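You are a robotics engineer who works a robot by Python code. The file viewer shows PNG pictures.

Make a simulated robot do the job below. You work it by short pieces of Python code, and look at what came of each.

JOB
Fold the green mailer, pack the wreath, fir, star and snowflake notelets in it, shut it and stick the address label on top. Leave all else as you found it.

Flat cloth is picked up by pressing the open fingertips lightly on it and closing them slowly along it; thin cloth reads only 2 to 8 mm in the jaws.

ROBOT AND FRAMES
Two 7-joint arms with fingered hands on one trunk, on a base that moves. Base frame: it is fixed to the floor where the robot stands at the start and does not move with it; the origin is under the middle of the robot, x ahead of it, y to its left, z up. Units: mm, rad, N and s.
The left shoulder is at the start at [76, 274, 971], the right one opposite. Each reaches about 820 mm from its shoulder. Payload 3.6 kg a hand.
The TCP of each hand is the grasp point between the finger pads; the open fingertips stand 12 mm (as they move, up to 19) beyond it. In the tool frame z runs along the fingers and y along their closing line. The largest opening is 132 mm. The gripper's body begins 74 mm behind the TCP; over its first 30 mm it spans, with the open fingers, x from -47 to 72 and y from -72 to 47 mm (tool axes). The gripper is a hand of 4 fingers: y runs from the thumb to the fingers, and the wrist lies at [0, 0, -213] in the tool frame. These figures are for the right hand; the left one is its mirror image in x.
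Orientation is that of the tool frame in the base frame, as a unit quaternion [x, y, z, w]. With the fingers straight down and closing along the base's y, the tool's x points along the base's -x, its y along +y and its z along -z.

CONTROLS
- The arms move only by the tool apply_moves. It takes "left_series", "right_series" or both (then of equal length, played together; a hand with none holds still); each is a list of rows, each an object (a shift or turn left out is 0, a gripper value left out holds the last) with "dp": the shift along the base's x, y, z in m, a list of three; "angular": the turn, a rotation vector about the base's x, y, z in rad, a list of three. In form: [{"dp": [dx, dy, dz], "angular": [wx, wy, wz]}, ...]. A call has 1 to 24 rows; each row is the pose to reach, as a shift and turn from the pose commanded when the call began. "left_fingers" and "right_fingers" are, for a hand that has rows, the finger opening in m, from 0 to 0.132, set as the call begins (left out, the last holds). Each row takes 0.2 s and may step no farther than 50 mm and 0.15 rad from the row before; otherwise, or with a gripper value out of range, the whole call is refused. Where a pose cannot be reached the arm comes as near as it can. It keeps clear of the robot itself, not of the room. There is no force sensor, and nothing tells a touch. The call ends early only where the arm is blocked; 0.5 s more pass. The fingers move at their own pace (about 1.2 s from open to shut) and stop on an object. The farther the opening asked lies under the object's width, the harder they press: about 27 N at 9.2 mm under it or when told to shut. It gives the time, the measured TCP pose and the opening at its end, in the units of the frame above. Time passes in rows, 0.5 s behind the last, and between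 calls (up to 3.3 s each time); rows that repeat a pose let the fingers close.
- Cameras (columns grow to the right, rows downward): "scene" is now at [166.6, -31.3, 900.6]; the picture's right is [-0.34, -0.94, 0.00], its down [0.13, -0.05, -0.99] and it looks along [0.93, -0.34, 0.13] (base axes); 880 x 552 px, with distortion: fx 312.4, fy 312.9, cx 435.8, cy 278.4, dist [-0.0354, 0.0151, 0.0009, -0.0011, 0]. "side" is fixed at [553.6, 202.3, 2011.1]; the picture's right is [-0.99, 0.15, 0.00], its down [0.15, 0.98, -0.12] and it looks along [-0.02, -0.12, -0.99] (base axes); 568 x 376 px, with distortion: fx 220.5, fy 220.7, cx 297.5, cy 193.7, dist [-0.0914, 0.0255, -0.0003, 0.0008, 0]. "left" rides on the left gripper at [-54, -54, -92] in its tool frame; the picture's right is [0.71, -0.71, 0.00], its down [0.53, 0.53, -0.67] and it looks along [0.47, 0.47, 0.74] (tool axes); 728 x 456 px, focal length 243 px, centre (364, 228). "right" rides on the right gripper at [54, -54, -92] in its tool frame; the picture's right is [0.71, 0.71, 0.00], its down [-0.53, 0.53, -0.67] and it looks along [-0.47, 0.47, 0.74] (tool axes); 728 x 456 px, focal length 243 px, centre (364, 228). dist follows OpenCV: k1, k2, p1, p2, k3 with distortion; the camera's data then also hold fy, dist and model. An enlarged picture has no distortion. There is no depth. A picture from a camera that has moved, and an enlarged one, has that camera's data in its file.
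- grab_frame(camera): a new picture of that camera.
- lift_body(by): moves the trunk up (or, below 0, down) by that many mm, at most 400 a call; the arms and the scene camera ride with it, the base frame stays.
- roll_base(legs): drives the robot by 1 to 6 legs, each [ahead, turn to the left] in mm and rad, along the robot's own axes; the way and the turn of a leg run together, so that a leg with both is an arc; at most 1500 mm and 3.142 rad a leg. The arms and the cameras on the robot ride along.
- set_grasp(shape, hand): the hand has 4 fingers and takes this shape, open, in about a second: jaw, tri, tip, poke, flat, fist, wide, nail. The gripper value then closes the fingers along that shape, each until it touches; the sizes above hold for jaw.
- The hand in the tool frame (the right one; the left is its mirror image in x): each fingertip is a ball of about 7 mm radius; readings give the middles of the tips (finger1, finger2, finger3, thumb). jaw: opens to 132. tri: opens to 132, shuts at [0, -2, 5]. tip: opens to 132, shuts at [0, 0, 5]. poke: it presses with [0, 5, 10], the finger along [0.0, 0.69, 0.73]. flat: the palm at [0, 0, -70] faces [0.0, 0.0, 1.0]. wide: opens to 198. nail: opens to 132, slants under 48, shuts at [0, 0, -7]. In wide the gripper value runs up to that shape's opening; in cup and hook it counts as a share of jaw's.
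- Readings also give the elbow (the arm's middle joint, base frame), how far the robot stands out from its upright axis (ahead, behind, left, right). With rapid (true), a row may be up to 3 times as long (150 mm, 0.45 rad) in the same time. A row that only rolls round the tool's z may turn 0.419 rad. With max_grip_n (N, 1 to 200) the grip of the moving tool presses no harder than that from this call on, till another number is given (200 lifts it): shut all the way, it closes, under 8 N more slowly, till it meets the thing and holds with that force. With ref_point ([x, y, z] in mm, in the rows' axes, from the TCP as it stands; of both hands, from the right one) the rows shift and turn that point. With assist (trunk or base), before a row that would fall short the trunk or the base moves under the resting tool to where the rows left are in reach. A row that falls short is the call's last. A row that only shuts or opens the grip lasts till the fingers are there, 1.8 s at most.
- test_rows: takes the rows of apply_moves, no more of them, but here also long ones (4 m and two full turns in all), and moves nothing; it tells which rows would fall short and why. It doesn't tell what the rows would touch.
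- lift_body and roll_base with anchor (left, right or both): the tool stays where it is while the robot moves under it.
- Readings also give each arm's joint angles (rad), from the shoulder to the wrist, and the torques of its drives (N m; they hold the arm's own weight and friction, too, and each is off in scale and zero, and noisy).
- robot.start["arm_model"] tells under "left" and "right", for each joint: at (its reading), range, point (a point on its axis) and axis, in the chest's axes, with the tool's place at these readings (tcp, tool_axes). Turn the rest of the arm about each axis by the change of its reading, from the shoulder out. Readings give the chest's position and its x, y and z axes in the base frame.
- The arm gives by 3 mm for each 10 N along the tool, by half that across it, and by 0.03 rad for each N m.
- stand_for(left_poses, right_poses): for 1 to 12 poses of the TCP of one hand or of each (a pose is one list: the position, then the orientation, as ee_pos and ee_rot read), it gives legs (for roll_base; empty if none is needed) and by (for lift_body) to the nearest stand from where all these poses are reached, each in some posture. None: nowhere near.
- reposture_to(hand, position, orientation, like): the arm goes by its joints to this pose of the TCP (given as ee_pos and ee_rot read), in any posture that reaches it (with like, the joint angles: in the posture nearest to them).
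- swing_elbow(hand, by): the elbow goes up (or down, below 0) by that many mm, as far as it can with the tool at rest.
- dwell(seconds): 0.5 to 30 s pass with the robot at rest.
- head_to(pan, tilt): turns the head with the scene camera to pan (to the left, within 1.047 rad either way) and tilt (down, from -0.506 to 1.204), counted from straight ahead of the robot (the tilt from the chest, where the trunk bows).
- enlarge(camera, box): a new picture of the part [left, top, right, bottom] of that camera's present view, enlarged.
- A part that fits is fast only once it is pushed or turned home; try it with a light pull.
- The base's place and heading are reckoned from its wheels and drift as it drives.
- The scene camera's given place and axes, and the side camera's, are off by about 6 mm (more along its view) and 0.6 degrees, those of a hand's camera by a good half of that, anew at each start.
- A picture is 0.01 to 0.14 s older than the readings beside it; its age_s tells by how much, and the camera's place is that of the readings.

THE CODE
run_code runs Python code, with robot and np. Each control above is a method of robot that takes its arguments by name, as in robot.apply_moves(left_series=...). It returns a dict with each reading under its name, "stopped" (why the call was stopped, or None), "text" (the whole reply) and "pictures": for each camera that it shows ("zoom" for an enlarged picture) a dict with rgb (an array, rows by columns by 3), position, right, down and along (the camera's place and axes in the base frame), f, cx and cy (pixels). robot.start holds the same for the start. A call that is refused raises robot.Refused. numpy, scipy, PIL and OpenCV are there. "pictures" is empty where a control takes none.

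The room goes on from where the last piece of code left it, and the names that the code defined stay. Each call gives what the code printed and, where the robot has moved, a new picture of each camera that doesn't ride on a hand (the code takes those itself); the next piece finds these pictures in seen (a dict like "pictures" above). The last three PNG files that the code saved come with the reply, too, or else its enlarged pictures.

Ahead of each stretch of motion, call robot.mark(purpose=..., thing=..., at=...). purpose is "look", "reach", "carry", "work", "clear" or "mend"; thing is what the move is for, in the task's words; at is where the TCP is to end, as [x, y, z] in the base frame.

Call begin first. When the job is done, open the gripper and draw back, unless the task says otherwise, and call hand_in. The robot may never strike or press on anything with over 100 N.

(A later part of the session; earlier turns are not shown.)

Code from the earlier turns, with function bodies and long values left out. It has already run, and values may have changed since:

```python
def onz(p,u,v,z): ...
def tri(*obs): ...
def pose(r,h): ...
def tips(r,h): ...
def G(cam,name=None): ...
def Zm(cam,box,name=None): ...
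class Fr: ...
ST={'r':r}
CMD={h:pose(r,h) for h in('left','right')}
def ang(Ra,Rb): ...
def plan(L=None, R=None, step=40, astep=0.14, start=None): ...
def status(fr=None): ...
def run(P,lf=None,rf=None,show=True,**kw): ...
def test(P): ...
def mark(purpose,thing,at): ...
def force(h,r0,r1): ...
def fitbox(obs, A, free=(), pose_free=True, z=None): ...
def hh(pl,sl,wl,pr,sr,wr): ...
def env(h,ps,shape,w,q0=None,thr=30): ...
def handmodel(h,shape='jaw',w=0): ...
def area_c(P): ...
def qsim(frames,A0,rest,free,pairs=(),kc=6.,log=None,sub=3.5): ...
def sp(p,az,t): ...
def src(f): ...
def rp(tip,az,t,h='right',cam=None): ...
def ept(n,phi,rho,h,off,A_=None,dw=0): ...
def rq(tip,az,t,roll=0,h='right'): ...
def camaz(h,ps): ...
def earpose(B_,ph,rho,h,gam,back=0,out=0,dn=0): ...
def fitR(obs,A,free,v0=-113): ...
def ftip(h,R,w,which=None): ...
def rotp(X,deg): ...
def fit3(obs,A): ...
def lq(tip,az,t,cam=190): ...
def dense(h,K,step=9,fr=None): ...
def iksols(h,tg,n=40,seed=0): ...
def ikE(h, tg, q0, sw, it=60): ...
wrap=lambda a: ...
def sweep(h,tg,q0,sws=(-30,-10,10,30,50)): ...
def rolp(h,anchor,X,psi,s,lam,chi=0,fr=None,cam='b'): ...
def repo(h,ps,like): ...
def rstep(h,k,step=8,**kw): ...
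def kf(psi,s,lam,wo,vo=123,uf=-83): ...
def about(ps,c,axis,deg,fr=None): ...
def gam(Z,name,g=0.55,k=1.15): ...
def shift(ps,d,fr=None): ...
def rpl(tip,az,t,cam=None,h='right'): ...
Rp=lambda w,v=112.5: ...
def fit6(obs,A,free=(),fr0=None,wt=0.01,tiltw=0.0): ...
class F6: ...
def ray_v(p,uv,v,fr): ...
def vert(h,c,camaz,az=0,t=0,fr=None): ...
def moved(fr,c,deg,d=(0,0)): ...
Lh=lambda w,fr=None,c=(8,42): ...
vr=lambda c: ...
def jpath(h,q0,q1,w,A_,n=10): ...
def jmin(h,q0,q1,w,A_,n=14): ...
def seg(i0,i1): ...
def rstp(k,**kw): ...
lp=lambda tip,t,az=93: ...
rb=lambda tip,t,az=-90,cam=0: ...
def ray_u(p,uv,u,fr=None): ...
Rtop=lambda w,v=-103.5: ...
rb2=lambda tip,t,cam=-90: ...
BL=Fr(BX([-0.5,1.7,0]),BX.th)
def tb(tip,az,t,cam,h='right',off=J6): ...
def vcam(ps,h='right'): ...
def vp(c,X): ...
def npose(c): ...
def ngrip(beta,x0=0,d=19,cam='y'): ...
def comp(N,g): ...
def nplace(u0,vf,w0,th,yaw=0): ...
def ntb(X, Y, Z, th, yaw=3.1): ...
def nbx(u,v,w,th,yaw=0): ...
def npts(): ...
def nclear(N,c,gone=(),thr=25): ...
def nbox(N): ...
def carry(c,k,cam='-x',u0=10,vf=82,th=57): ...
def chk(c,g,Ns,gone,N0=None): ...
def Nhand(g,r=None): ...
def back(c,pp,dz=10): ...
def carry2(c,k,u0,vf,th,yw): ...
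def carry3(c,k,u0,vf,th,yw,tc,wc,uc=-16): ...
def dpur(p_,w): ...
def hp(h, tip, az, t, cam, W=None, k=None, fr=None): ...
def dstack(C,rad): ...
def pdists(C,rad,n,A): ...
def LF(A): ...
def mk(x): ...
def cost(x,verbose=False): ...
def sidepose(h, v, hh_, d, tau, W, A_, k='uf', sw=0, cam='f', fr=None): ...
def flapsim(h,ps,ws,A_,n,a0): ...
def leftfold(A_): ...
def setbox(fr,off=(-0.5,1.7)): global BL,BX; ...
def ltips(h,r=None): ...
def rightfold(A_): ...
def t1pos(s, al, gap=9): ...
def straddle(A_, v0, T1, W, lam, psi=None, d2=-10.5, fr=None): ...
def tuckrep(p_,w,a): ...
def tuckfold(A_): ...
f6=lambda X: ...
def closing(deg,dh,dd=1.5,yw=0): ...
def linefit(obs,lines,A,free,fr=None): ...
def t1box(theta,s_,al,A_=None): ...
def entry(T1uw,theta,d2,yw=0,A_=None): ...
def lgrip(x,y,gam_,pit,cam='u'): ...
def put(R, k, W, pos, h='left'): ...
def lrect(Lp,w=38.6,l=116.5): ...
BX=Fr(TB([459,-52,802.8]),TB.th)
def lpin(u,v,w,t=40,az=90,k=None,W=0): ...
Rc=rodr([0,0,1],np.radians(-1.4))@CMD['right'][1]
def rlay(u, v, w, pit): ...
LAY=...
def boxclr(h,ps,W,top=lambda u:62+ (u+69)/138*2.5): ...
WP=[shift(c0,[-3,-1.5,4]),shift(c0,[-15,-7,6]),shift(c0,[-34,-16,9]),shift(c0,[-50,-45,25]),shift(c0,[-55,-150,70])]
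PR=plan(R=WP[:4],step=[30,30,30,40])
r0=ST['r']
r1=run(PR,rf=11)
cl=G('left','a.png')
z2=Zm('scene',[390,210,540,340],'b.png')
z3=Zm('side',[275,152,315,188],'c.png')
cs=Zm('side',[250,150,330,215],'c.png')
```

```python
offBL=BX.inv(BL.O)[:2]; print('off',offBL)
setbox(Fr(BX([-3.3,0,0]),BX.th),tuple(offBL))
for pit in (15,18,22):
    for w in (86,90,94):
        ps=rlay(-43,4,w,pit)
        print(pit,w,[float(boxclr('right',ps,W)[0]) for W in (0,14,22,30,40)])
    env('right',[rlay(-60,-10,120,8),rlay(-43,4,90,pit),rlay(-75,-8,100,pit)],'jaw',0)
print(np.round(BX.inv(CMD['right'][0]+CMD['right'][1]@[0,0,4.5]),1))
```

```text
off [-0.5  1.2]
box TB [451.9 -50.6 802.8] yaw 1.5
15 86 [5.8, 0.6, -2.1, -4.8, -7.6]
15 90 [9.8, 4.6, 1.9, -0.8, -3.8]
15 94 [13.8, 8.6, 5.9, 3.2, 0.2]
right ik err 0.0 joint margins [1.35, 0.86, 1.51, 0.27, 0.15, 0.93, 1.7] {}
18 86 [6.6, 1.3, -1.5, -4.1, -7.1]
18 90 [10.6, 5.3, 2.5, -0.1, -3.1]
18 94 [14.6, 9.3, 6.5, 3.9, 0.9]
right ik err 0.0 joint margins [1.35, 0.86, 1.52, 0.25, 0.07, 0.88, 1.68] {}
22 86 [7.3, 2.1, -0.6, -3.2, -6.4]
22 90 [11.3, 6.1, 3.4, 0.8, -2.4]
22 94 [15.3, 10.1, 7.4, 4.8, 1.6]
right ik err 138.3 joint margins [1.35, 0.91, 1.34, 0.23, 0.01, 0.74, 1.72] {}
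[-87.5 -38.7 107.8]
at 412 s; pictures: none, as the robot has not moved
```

```python
print([round(float(np.degrees(ang(Rc,p_[1]))),1) for p_ in LAY])
cR=CMD['right']; cL=CMD['left']
PP=plan(L=[lpin(45,6,92,30),lpin(45,30,116,33),lpin(45,40,120,34),lpin(45,40,120,34)],
        R=[rlay(-87,-37,117,9),rlay(-78,-28,126,2),rlay(-52,-6,128,0),rlay(-38,4,116,0)],step=[30,40,40,30])
PP={'left':[cL]+PP['left'],'right':[cR]+PP['right']}
for a_,b_ in zip(PP['left'],PP['right']): print(np.round(BX.inv(a_[0])),np.round(BX.inv(b_[0])),hh(a_,'jaw',0,b_,'jaw',0))
env('left',PP['left'],'jaw',0); env('right',PP['right'],'jaw',0); test(PP)
```

```text
[0.0, 0.0, 1.0, 5.0, 10.0, 15.0]
[45.  4. 76.] [-91. -40. 110.] cam-f18 82
[45. 10. 97.] [-92. -39. 117.] cam-f18 91
[ 45.  34. 120.] [-84. -30. 126.] f15-f111 103
[ 45.  44. 124.] [-58.  -8. 128.] f17-f111 76
[ 45.  44. 124.] [-44.   2. 116.] f18-f111 63
left ik err 0.1 joint margins [1.05, 0.53, 0.12, 1.11, 2.49, 1.56, 0.66] {}
right ik err 0.0 joint margins [1.25, 0.85, 1.52, 0.17, 0.17, 0.94, 1.71] {}
every row is in reach
left fingertips at the last pose, as now bent (base frame): [[637.0, 42.0, 925.0], [644.0, 44.0, 924.0], [644.0, 49.0, 920.0], [636.0, 49.0, 921.0]]
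right fingertips at the last pose, as now bent (base frame): [[559.0, 5.0, 924.0], [567.0, -6.0, 924.0], [567.0, -9.0, 907.0], [558.0, 7.0, 908.0]]
at 412 s; pictures: scene, side
```

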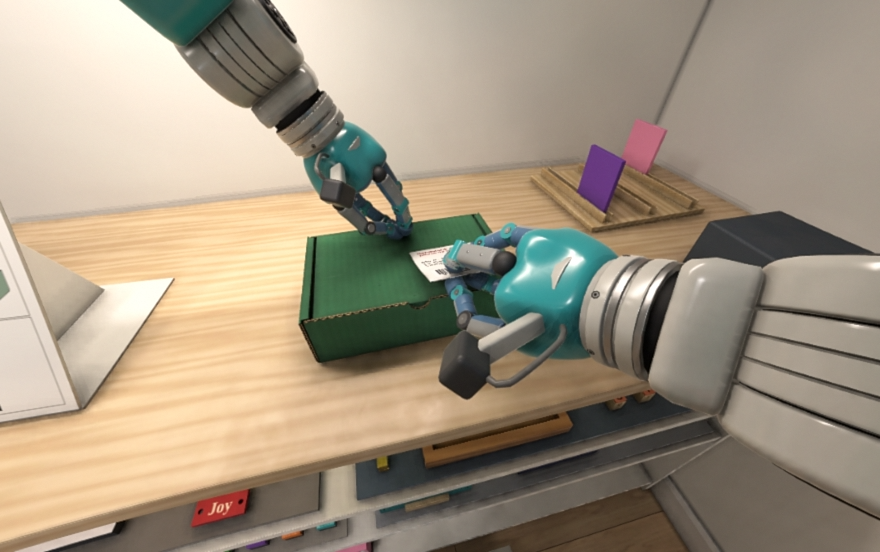

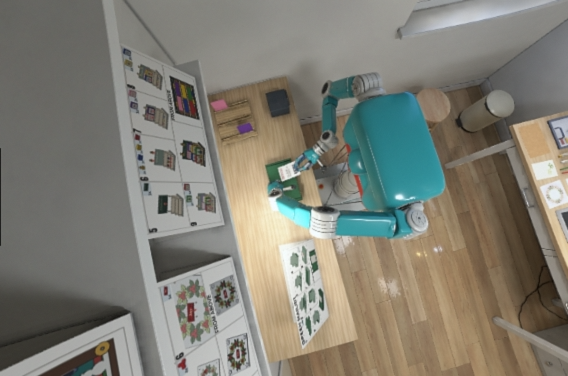

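```python
mark('mend','address label',PP['right'][-1][0])
r1=run(PP,rf=0,max_grip_n=16)
print(np.round(np.array(r1['right_fingertips']),1)); print(np.round(BX.inv(tips(r1,'right')).mean(0),1))
cl=G('left','a.png'); cr=G('right','b.png'); cs=Zm('side',[250,150,330,215],'c.png')
```

```text
L tcp [ 45.   44.5 124.4] err [0.5 0.4 0.1] aerr 0.001 w 0.0 q [1.92, 0.36, -2.38, 1.41, 0.36, 0.42, 2.24] elb [ 346.7  245.3 1317.4]
   tau [12.82, 6.19, 1.77, -5.44, 0.11, 0.04, 0.24]
R tcp [-42.8   2.7 114.9] err [ 0.8  0.4 -0.7] aerr 0.002 w 0.7 q [0.2, 0.45, -1.04, 2.09, 2.35, 0.88, -1.19] elb [  99.8 -395.2  931.5]
   tau [6.45, 0.97, 2.44, 3.82, -0.61, -0.11, -0.11]
t 413.5 chest [151.8, 4.9, 1211.8] stopped None
[[ 7.   0.5  3.5]
 [ 0.5  6.7  4.7]
 [-6.8  0.2  4.8]
 [-0.1 -5.7  5.5]]
[-38.4   4.2 114.5]
at 414 s; pictures: scene, side, a.png, b.png, c.png
```

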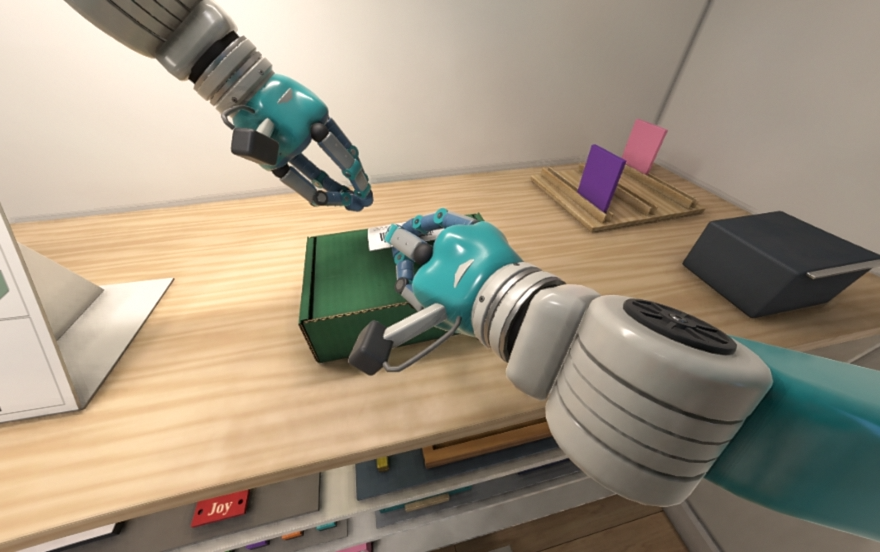

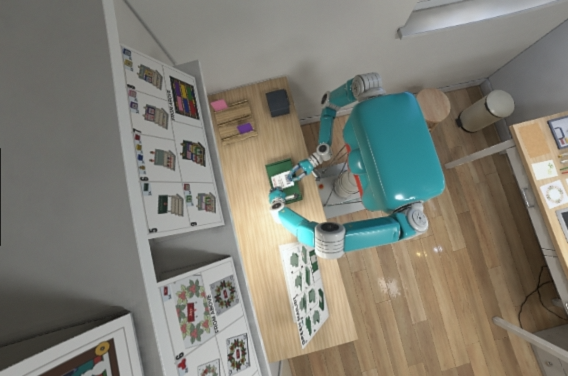

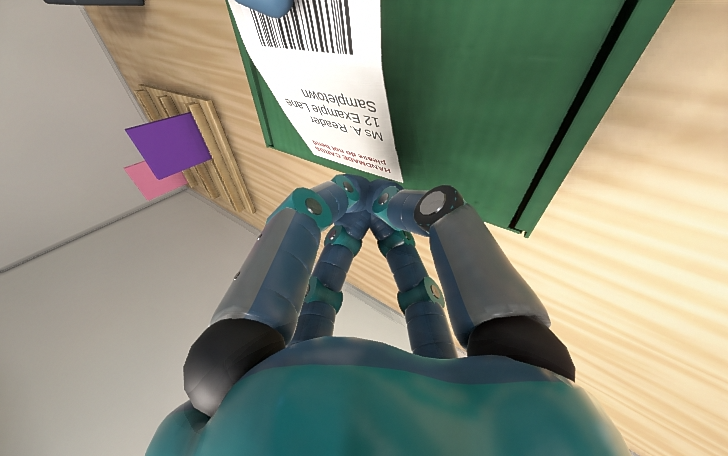

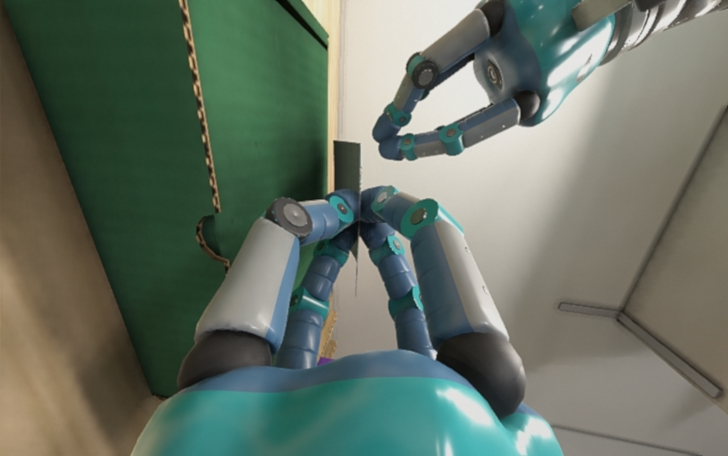

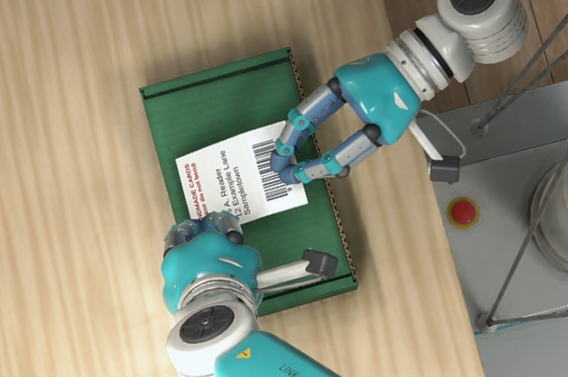

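```python
for nm,obs in dict(farL=[(cl,402.5,182),(cr,333.5,140.5)],farR=[(cs,175.5,159),(cl,314,154)]).items():
    X,e=tri(*obs); print(nm,np.round(BX.inv(X),1),e)
print('nearL',np.round(BX.inv(onz(cs,307.5,203,BX([0,0,115])[2])),1))
z3=Zm('side',[268,165,304,200],'c.png'); z1=Zm('left',[290,110,440,204],'a.png')
```

```text
farL [53.4 37.6 71. ] [1.9, 1.9]
farR [ 54.9 -39.8  69.4] [0.2, 0.2]
nearL [-49.1  38.4 115. ]
at 414 s; pictures: c.png, a.png
```

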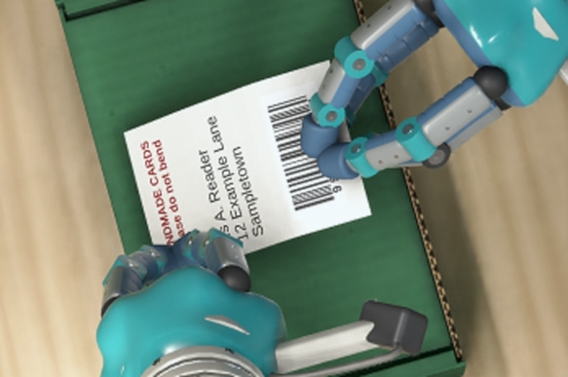

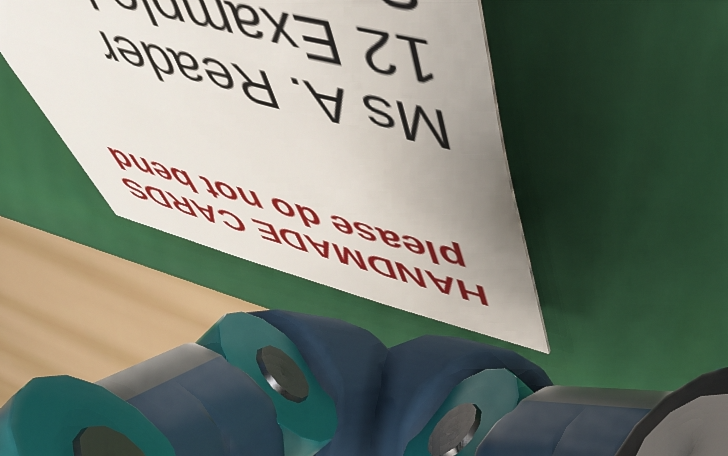

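```python
PINW=75.8-6
Rr=[rlay(-36,5,111,0),rlay(-38.5,5.5,104,4),rlay(-41.5,6,97,10),rlay(-43,6,92,15)]
Ll=[lpin(44,32,115,33),lpin(42,22,110,32),lpin(40,12,103,31),lpin(38,5,94,30),lpin(36,1,84,30),lpin(36,0,77,30),lpin(36,0,PINW,30)]
PP={'left':Ll,'right':Rr+[Rr[-1]]*3}
print(hh(Ll[-1],'jaw',0,shift(Rr[-1],[0,0,3]),'jaw',24),boxclr('right',Rr[-1],0))
env('left',PP['left'],'jaw',0); env('right',PP['right'],'jaw',0)
r0=ST['r']
mark('mend','address label',Rr[-1][0])
r1=run(PP)
print('F left',np.round(force('left',r0,r1),1),'right',np.round(force('right',r0,r1),1))
print(np.round(BX.inv(tips(r1,'left')),1)); print(np.round(BX.inv(tips(r1,'right')),1))
cl=G('left','a.png'); cr=G('right','b.png'); cs=Zm('side',[250,150,330,215],'c.png')
```

```text
cam-f16 19 (np.float64(11.8), 'f37', array([-63., -19.,  82.]))
left ik err 0.2 joint margins [1.04, 0.54, 0.13, 1.13, 2.48, 1.58, 0.66] {}
right ik err 0.1 joint margins [1.34, 0.85, 1.52, 0.38, 0.15, 0.96, 1.71] {}
L tcp [35.6  4.  78.8] err [0.1 0.2 4.5] aerr 0.010 w 0.0 q [1.87, 0.15, -2.43, 1.27, 0.38, 0.4, 2.33] elb [ 344.7  191.4 1282.7]
   tau [8.33, 4.67, -0.64, -4.18, -0.32, -0.32, 0.25]
R tcp [-47.3   4.1  92.8] err [ 1.  -0.2  0.2] aerr 0.005 w 1.2 q [0.27, 0.46, -1.04, 2.14, 2.72, 1.05, -1.29] elb [ 127.5 -396.6  938.4]
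   tau [7.42, -0.15, 2.46, 3.77, -0.64, -0.28, -0.08]
t 415.3 chest [151.5, 4.9, 1211.9] stopped None
F left [-1.8 -0.  10.7] right [-2.5 -2.5  0.3]
[[31.4 -2.3 75.5]
 [39.  -2.1 75.2]
 [39.6  3.7 71.8]
 [32.7  4.5 72. ]]
[[-43.8  10.   96.6]
 [-39.7   2.1  95.1]
 [-43.4   0.9  86.2]
 [-45.7   9.5  87.2]]
at 415 s; pictures: scene, side, a.png, b.png, c.png
```

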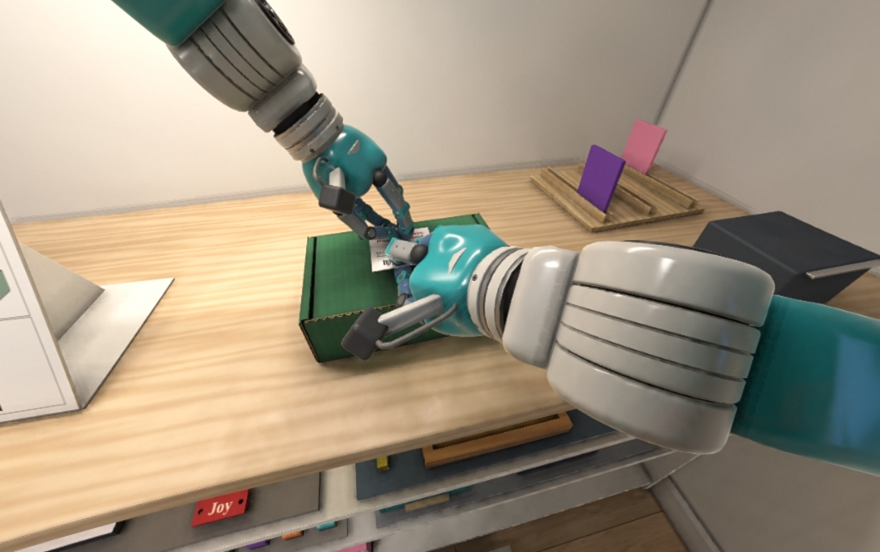

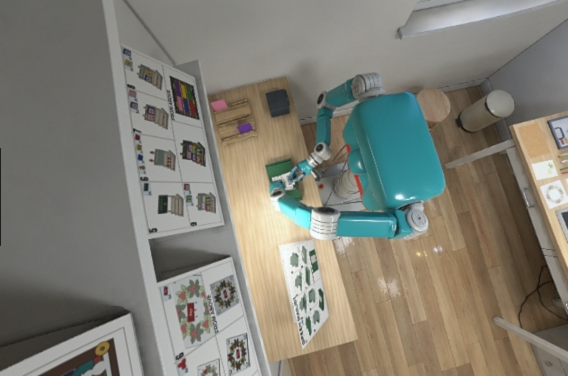

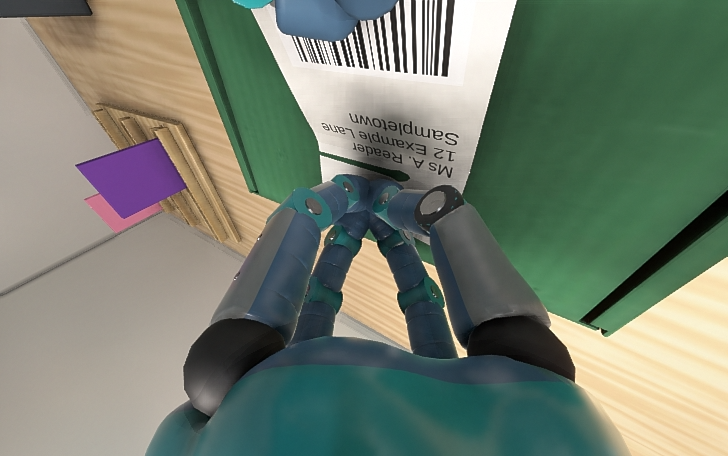

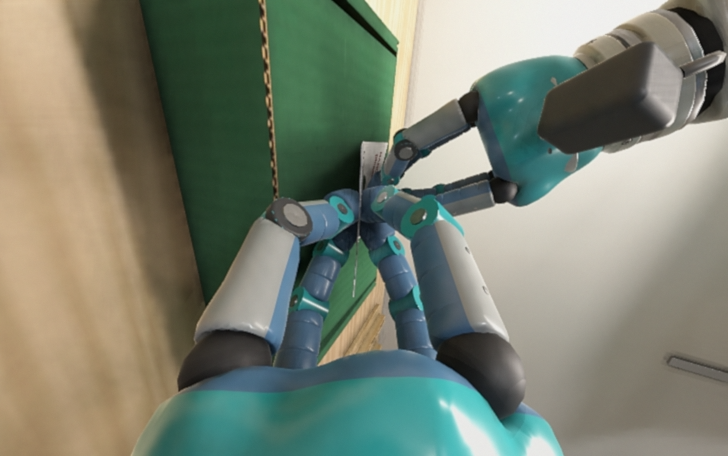

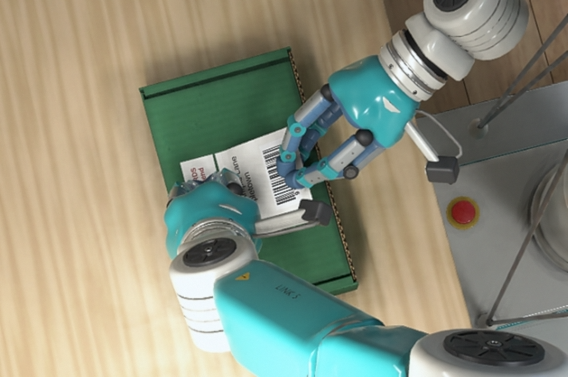

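```python
z3=Zm('side',[268,165,304,200],'c.png'); z1=Zm('left',[290,110,500,242],'a.png'); z2=Zm('scene',[350,205,470,290],'b.png')
print('farR',np.round(BX.inv(onz(cs,180,162,BX([0,0,64.5])[2])),1))
```

```text
farR [ 51.8 -37.2  64.5]
at 415 s; pictures: c.png, a.png, b.png
```

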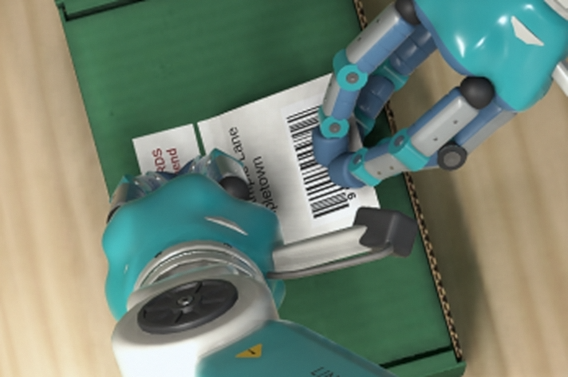

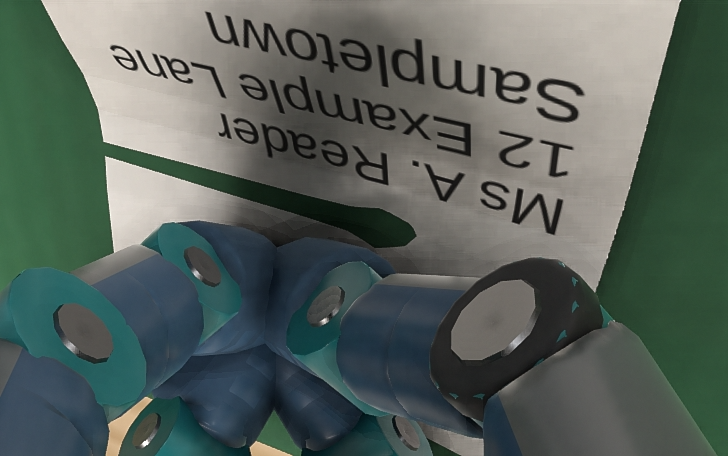

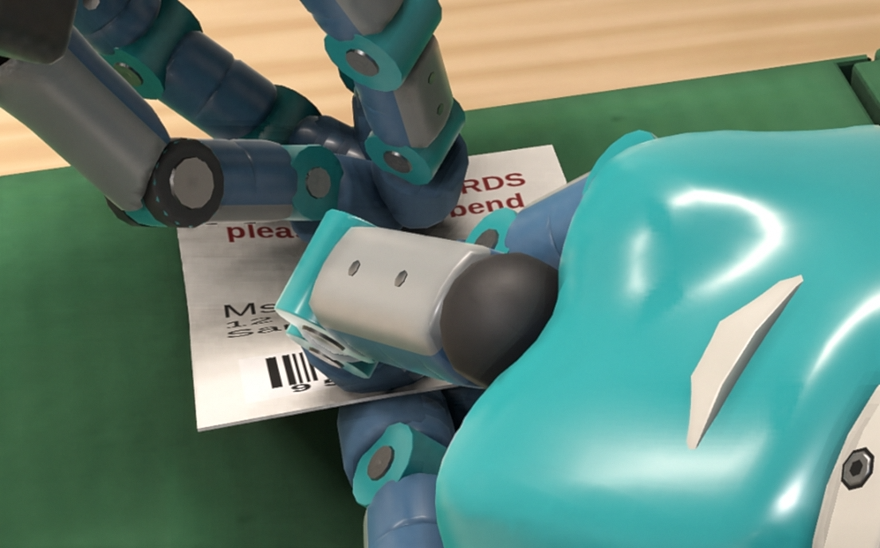

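```python
c0=CMD['right']; P1={'right':[shift(c0,[0,0,2]),shift(c0,[-0.5,0,2.5])]}
print(boxclr('right',P1['right'][-1],26))
r0=ST['r']
mark('clear','address label',P1['right'][-1][0])
r1=run(P1,rf=26)
print('F left',np.round(force('left',r0,r1),1),'right',np.round(force('right',r0,r1),1))
print(np.round(np.array(r1['right_fingertips']),1)); print(np.round(BX.inv(tips(r1,'right')),1))
z1=Zm('right',[297,130,417,310],'a.png'); z2=Zm('scene',[350,205,470,290],'b.png'); z3=Zm('side',[268,165,304,200],'c.png')
```

```text
(np.float64(5.0), 'f38', array([-57., -22.,  75.]))
L tcp [35.7  4.  78.7] err [0.2 0.2 4.4] aerr 0.008 w 0.0 q [1.88, 0.15, -2.43, 1.27, 0.38, 0.4, 2.33] elb [ 344.7  191.4 1282.7]
   tau [8.51, 5.31, -0.88, -4.25, -0.3, -0.47, 0.22]
R tcp [-47.3   4.8  94.9] err [ 1.5  0.5 -0.2] aerr 0.005 w 15.2 q [0.27, 0.46, -1.04, 2.14, 2.72, 1.06, -1.29] elb [ 124.8 -393.4  937.9]
   tau [7.73, -0.6, 1.77, 4.72, -0.5, -0.34, -0.08]
t 416.2 chest [151.4, 6.4, 1211.3] stopped None
F left [-0.5 -0.8 -0.5] right [ 2.4 -0.  -1.3]
[[13.2  0.3  4.2]
 [ 0.3 11.8  5.3]
 [-9.9  0.4  2.7]
 [ 0.3 -8.8  2. ]]
[[-43.   15.5 102.7]
 [-36.4  -0.3  99.8]
 [-45.2  -1.4  87. ]
 [-50.3  11.1  89.2]]
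at 416 s; pictures: scene, side, a.png, b.png, c.png
```

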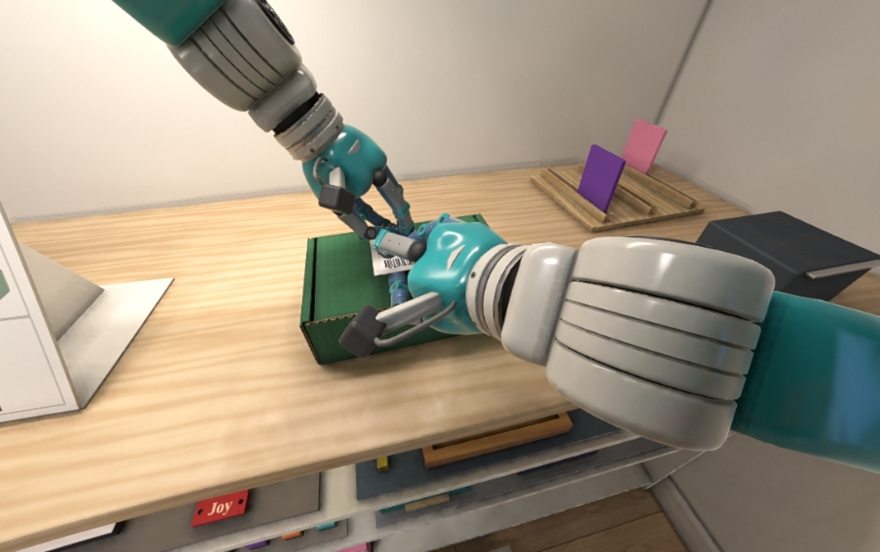

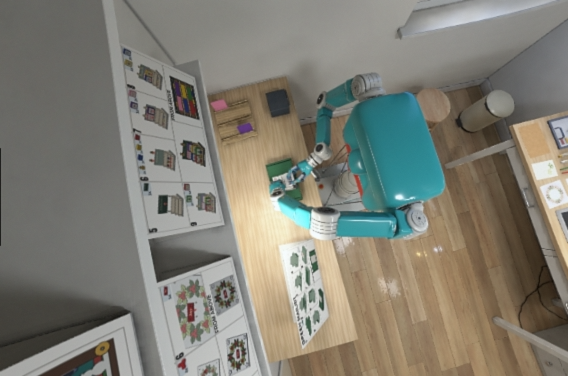

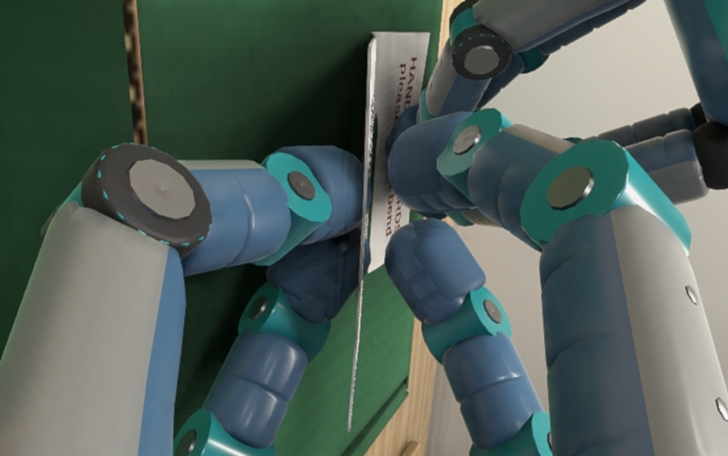

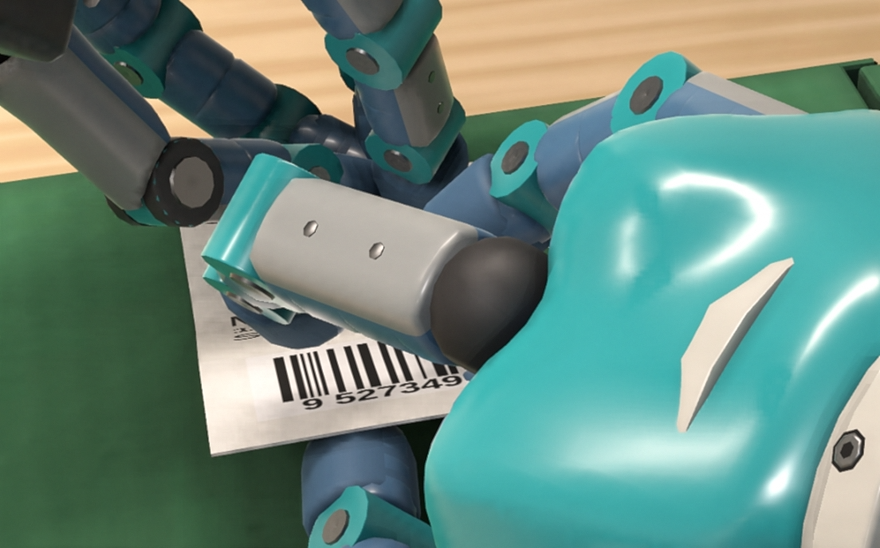

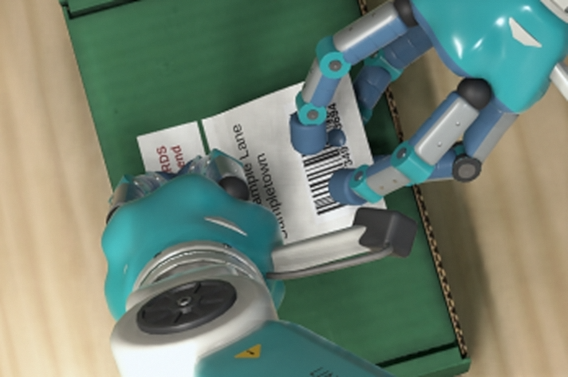

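```python
g=robot.grab_frame(camera='right'); print(g['text'])
z1=Zm('right',[320,170,400,280],'a.png'); z2=Zm('left',[200,0,520,200],'b.png'); z3=Zm('side',[282,170,298,186],'c.png')
```

```text
taken
at 416 s; pictures: a.png, b.png, c.png
```

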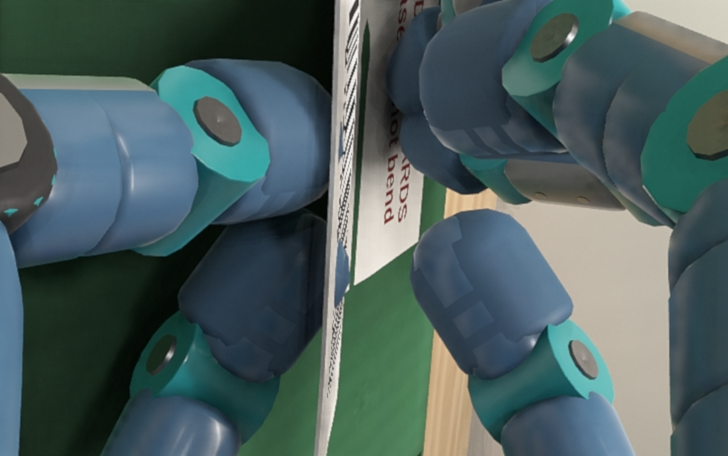

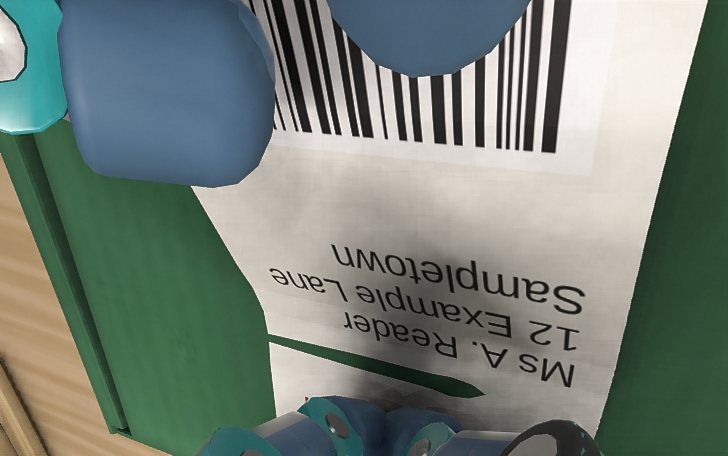

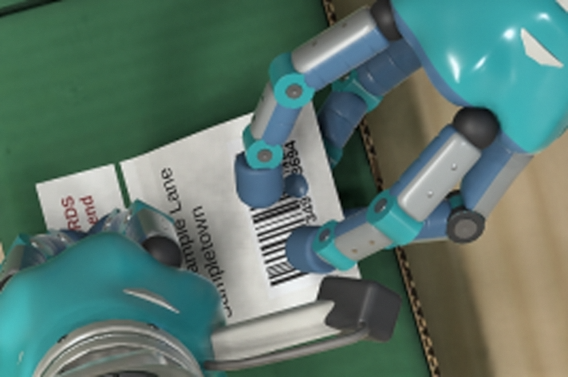

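```python
r2=robot.dwell(seconds=0.5); ST['r']=r2; status()
print(np.round(np.array(r2['right_fingertips']),1)); print(np.round(BX.inv(tips(r2,'right')),1))
print('F left',np.round(force('left',r0,r2),1),'right',np.round(force('right',r0,r2),1))
z1=Zm('right',[297,130,417,310],'a.png'); z2=Zm('scene',[350,205,470,290],'b.png'); cs=Zm('side',[250,150,330,215],'c.png')
```

```text
L tcp [35.4  3.6 78.6] err [-0.1 -0.2  4.3] aerr 0.009 w 0.0 q [1.87, 0.15, -2.43, 1.26, 0.38, 0.4, 2.33] elb [ 344.7  191.4 1282.7]
   tau [9.13, 5.72, -0.65, -3.68, -0.3, -0.32, 0.21]
R tcp [-47.7   4.6  96.2] err [1.1 0.3 1.1] aerr 0.003 w 27.0 q [0.27, 0.46, -1.04, 2.14, 2.72, 1.06, -1.3] elb [ 125.3 -396.6  937.3]
   tau [8.15, -0.48, 2.21, 4.04, -0.24, -0.47, -0.07]
t 417.0 chest [151.1, 5.1, 1211.3] stopped None
[[  9.    0.   -0.9]
 [  0.    6.8   0. ]
 [-15.2  -0.4   2. ]
 [  0.1 -14.8   1.6]]
[[-48.1  10.6 102.9]
 [-44.1   0.4 100.1]
 [-46.9  -5.2  84.4]
 [-54.3  14.3  87. ]]
F left [ 0.7 -1.9 -2.6] right [-0.8 -2.   0.6]
at 417 s; pictures: scene, side, a.png, b.png, c.png
```

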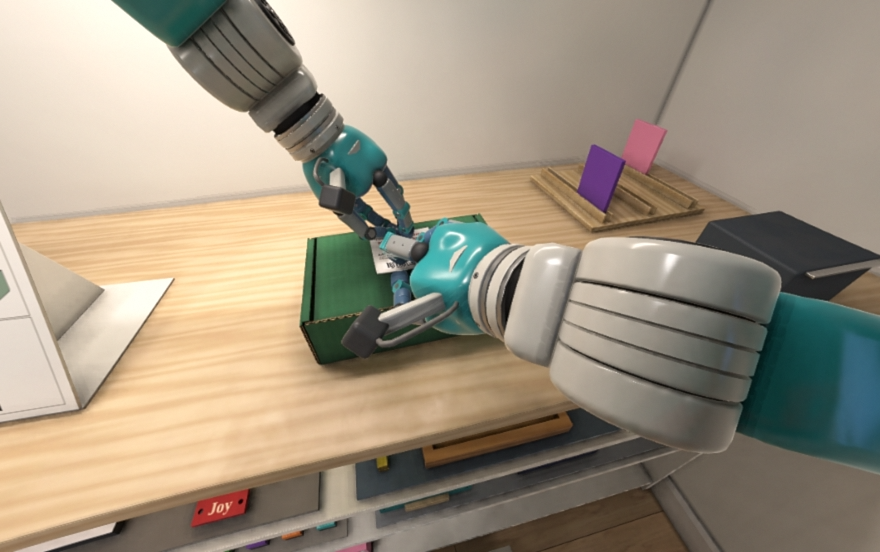

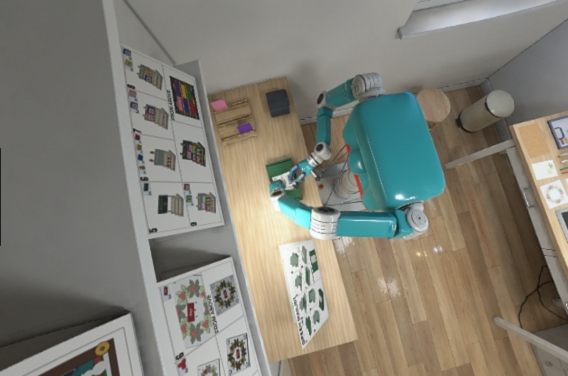

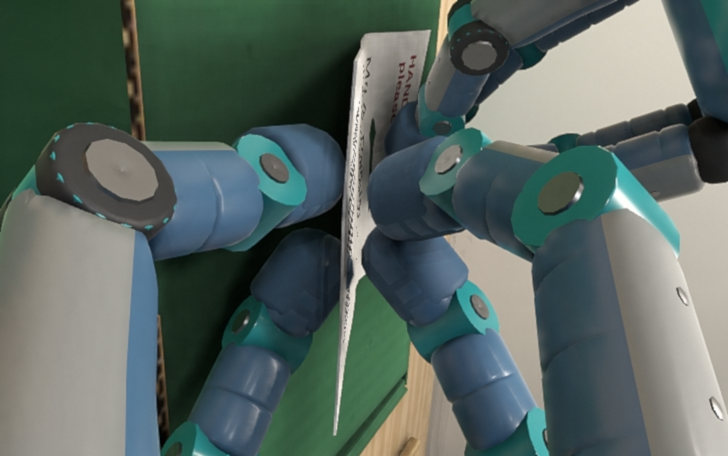

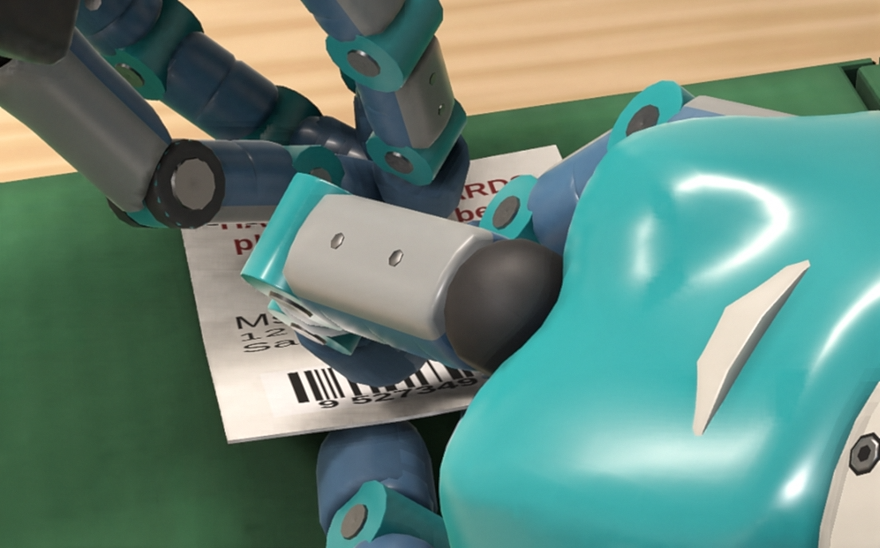

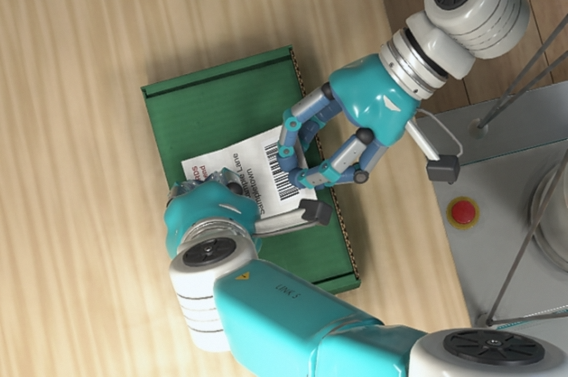

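```python
r3=robot.dwell(seconds=0.5); ST['r']=r3; print(r3['right_width'])
print(np.round(np.array(r3['right_fingertips']),1)); print(np.round(BX.inv(tips(r3,'right')),1))
print('F left',np.round(force('left',r0,r3),1),'right',np.round(force('right',r0,r3),1))
z1=Zm('right',[297,130,417,310],'a.png'); z2=Zm('scene',[350,205,470,290],'b.png'); cs=Zm('side',[250,150,330,215],'c.png')
```

```text
23.7
[[ 19.3   0.5   5.2]
 [  0.3  18.4   4.7]
 [-20.2   0.1   5.6]
 [ -0.3 -20.3   6. ]]
[[-44.1  20.2 107.5]
 [-35.7  -4.4 104.7]
 [-45.6  -7.3  79.2]
 [-55.4  19.4  81.3]]
F left [ 0.7 -1.8 -2. ] right [-2.5  0.9  0.9]
at 417 s; pictures: scene, side, a.png, b.png, c.png
```

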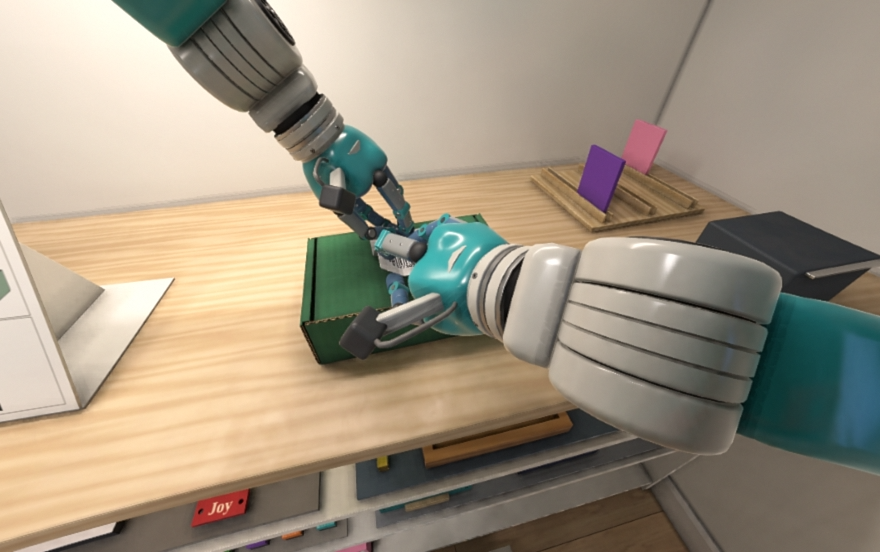

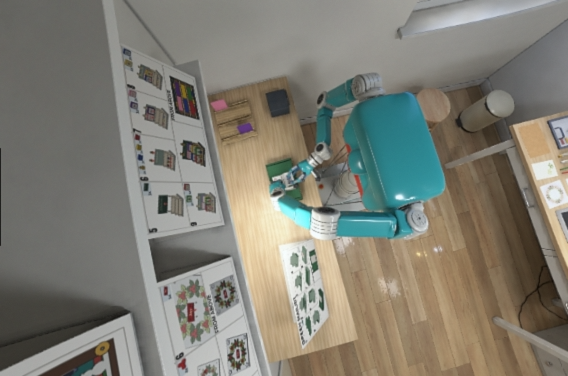

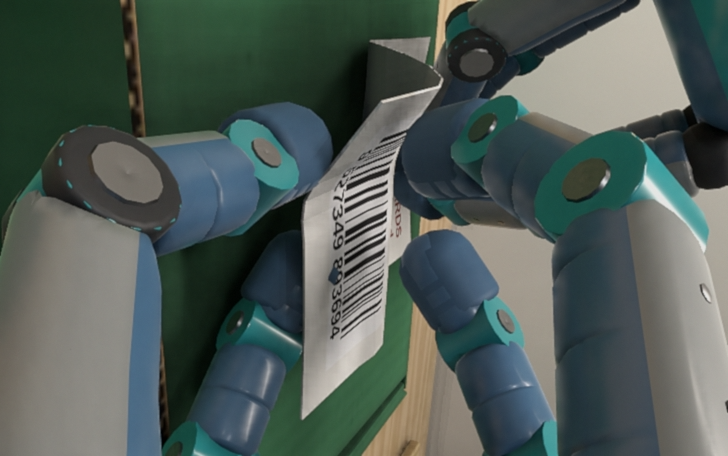

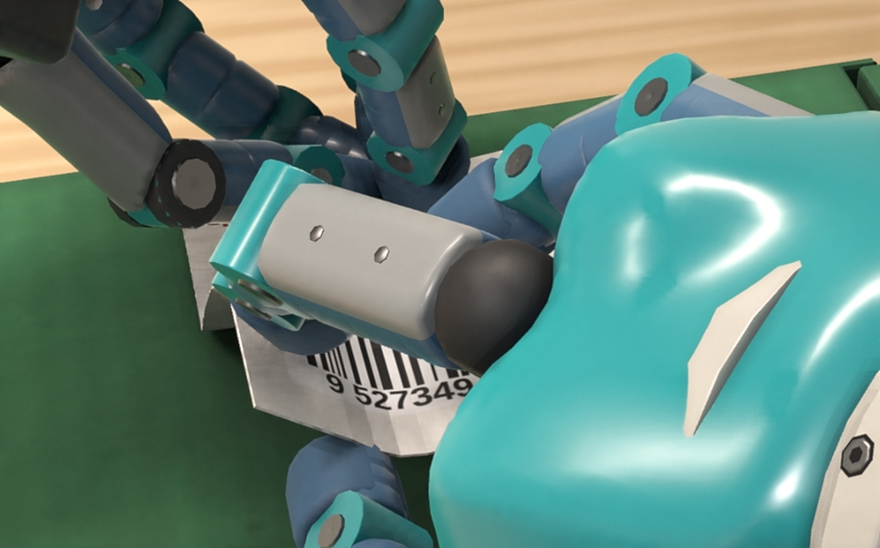

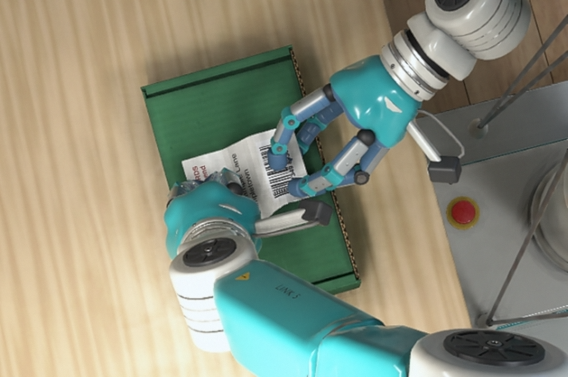

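```python
z1=Zm('right',[297,130,417,310],'a.png'); cl=G('left','b.png'); z3=Zm('side',[272,166,302,196],'c.png')
```

```text
at 417 s; pictures: a.png, b.png, c.png
```

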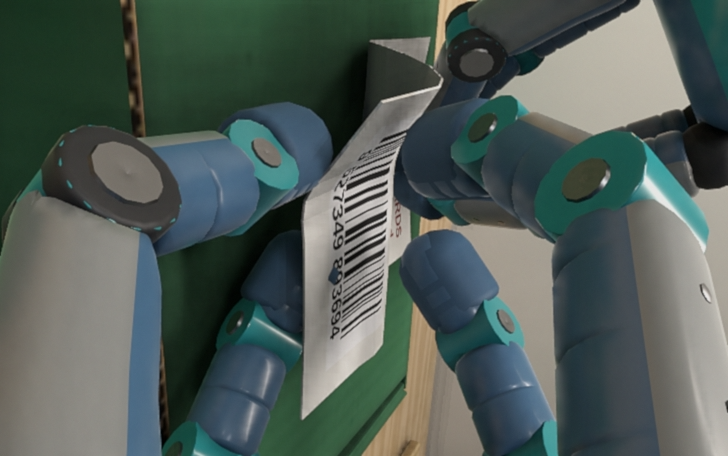

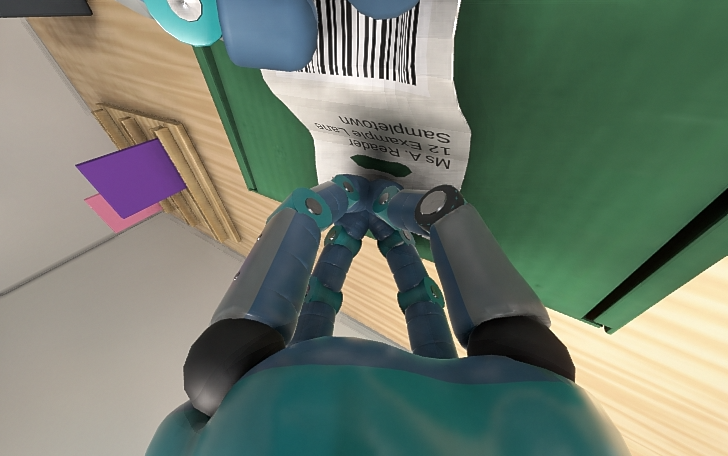

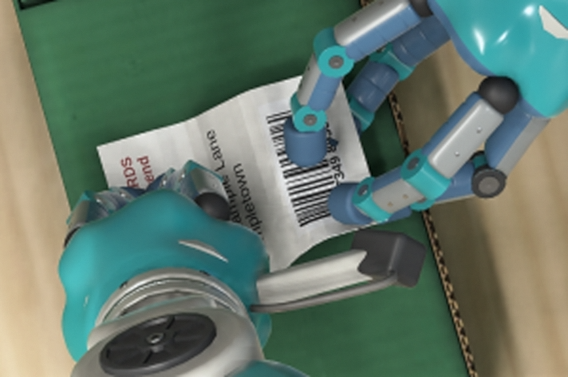

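```python
r3=robot.dwell(seconds=0.5); ST['r']=r3; print(r3['right_width'])
print(np.round(np.array(r3['right_fingertips']),1)); print(np.round(BX.inv(tips(r3,'right')),1))
z1=Zm('right',[297,130,417,310],'a.png'); z2=Zm('scene',[350,205,470,290],'b.png'); z3=Zm('side',[272,166,302,196],'c.png')
```

```text
26.8
[[ 19.3   0.5   5.2]
 [  0.4  19.7   5.2]
 [-23.3  -0.6   5.6]
 [ -0.2 -19.6   4. ]]
[[-42.9  20.9 106.4]
 [-33.4  -4.2 104.2]
 [-45.   -8.3  75.5]
 [-55.5  19.1  81.5]]
at 418 s; pictures: scene, side, a.png, b.png, c.png
```

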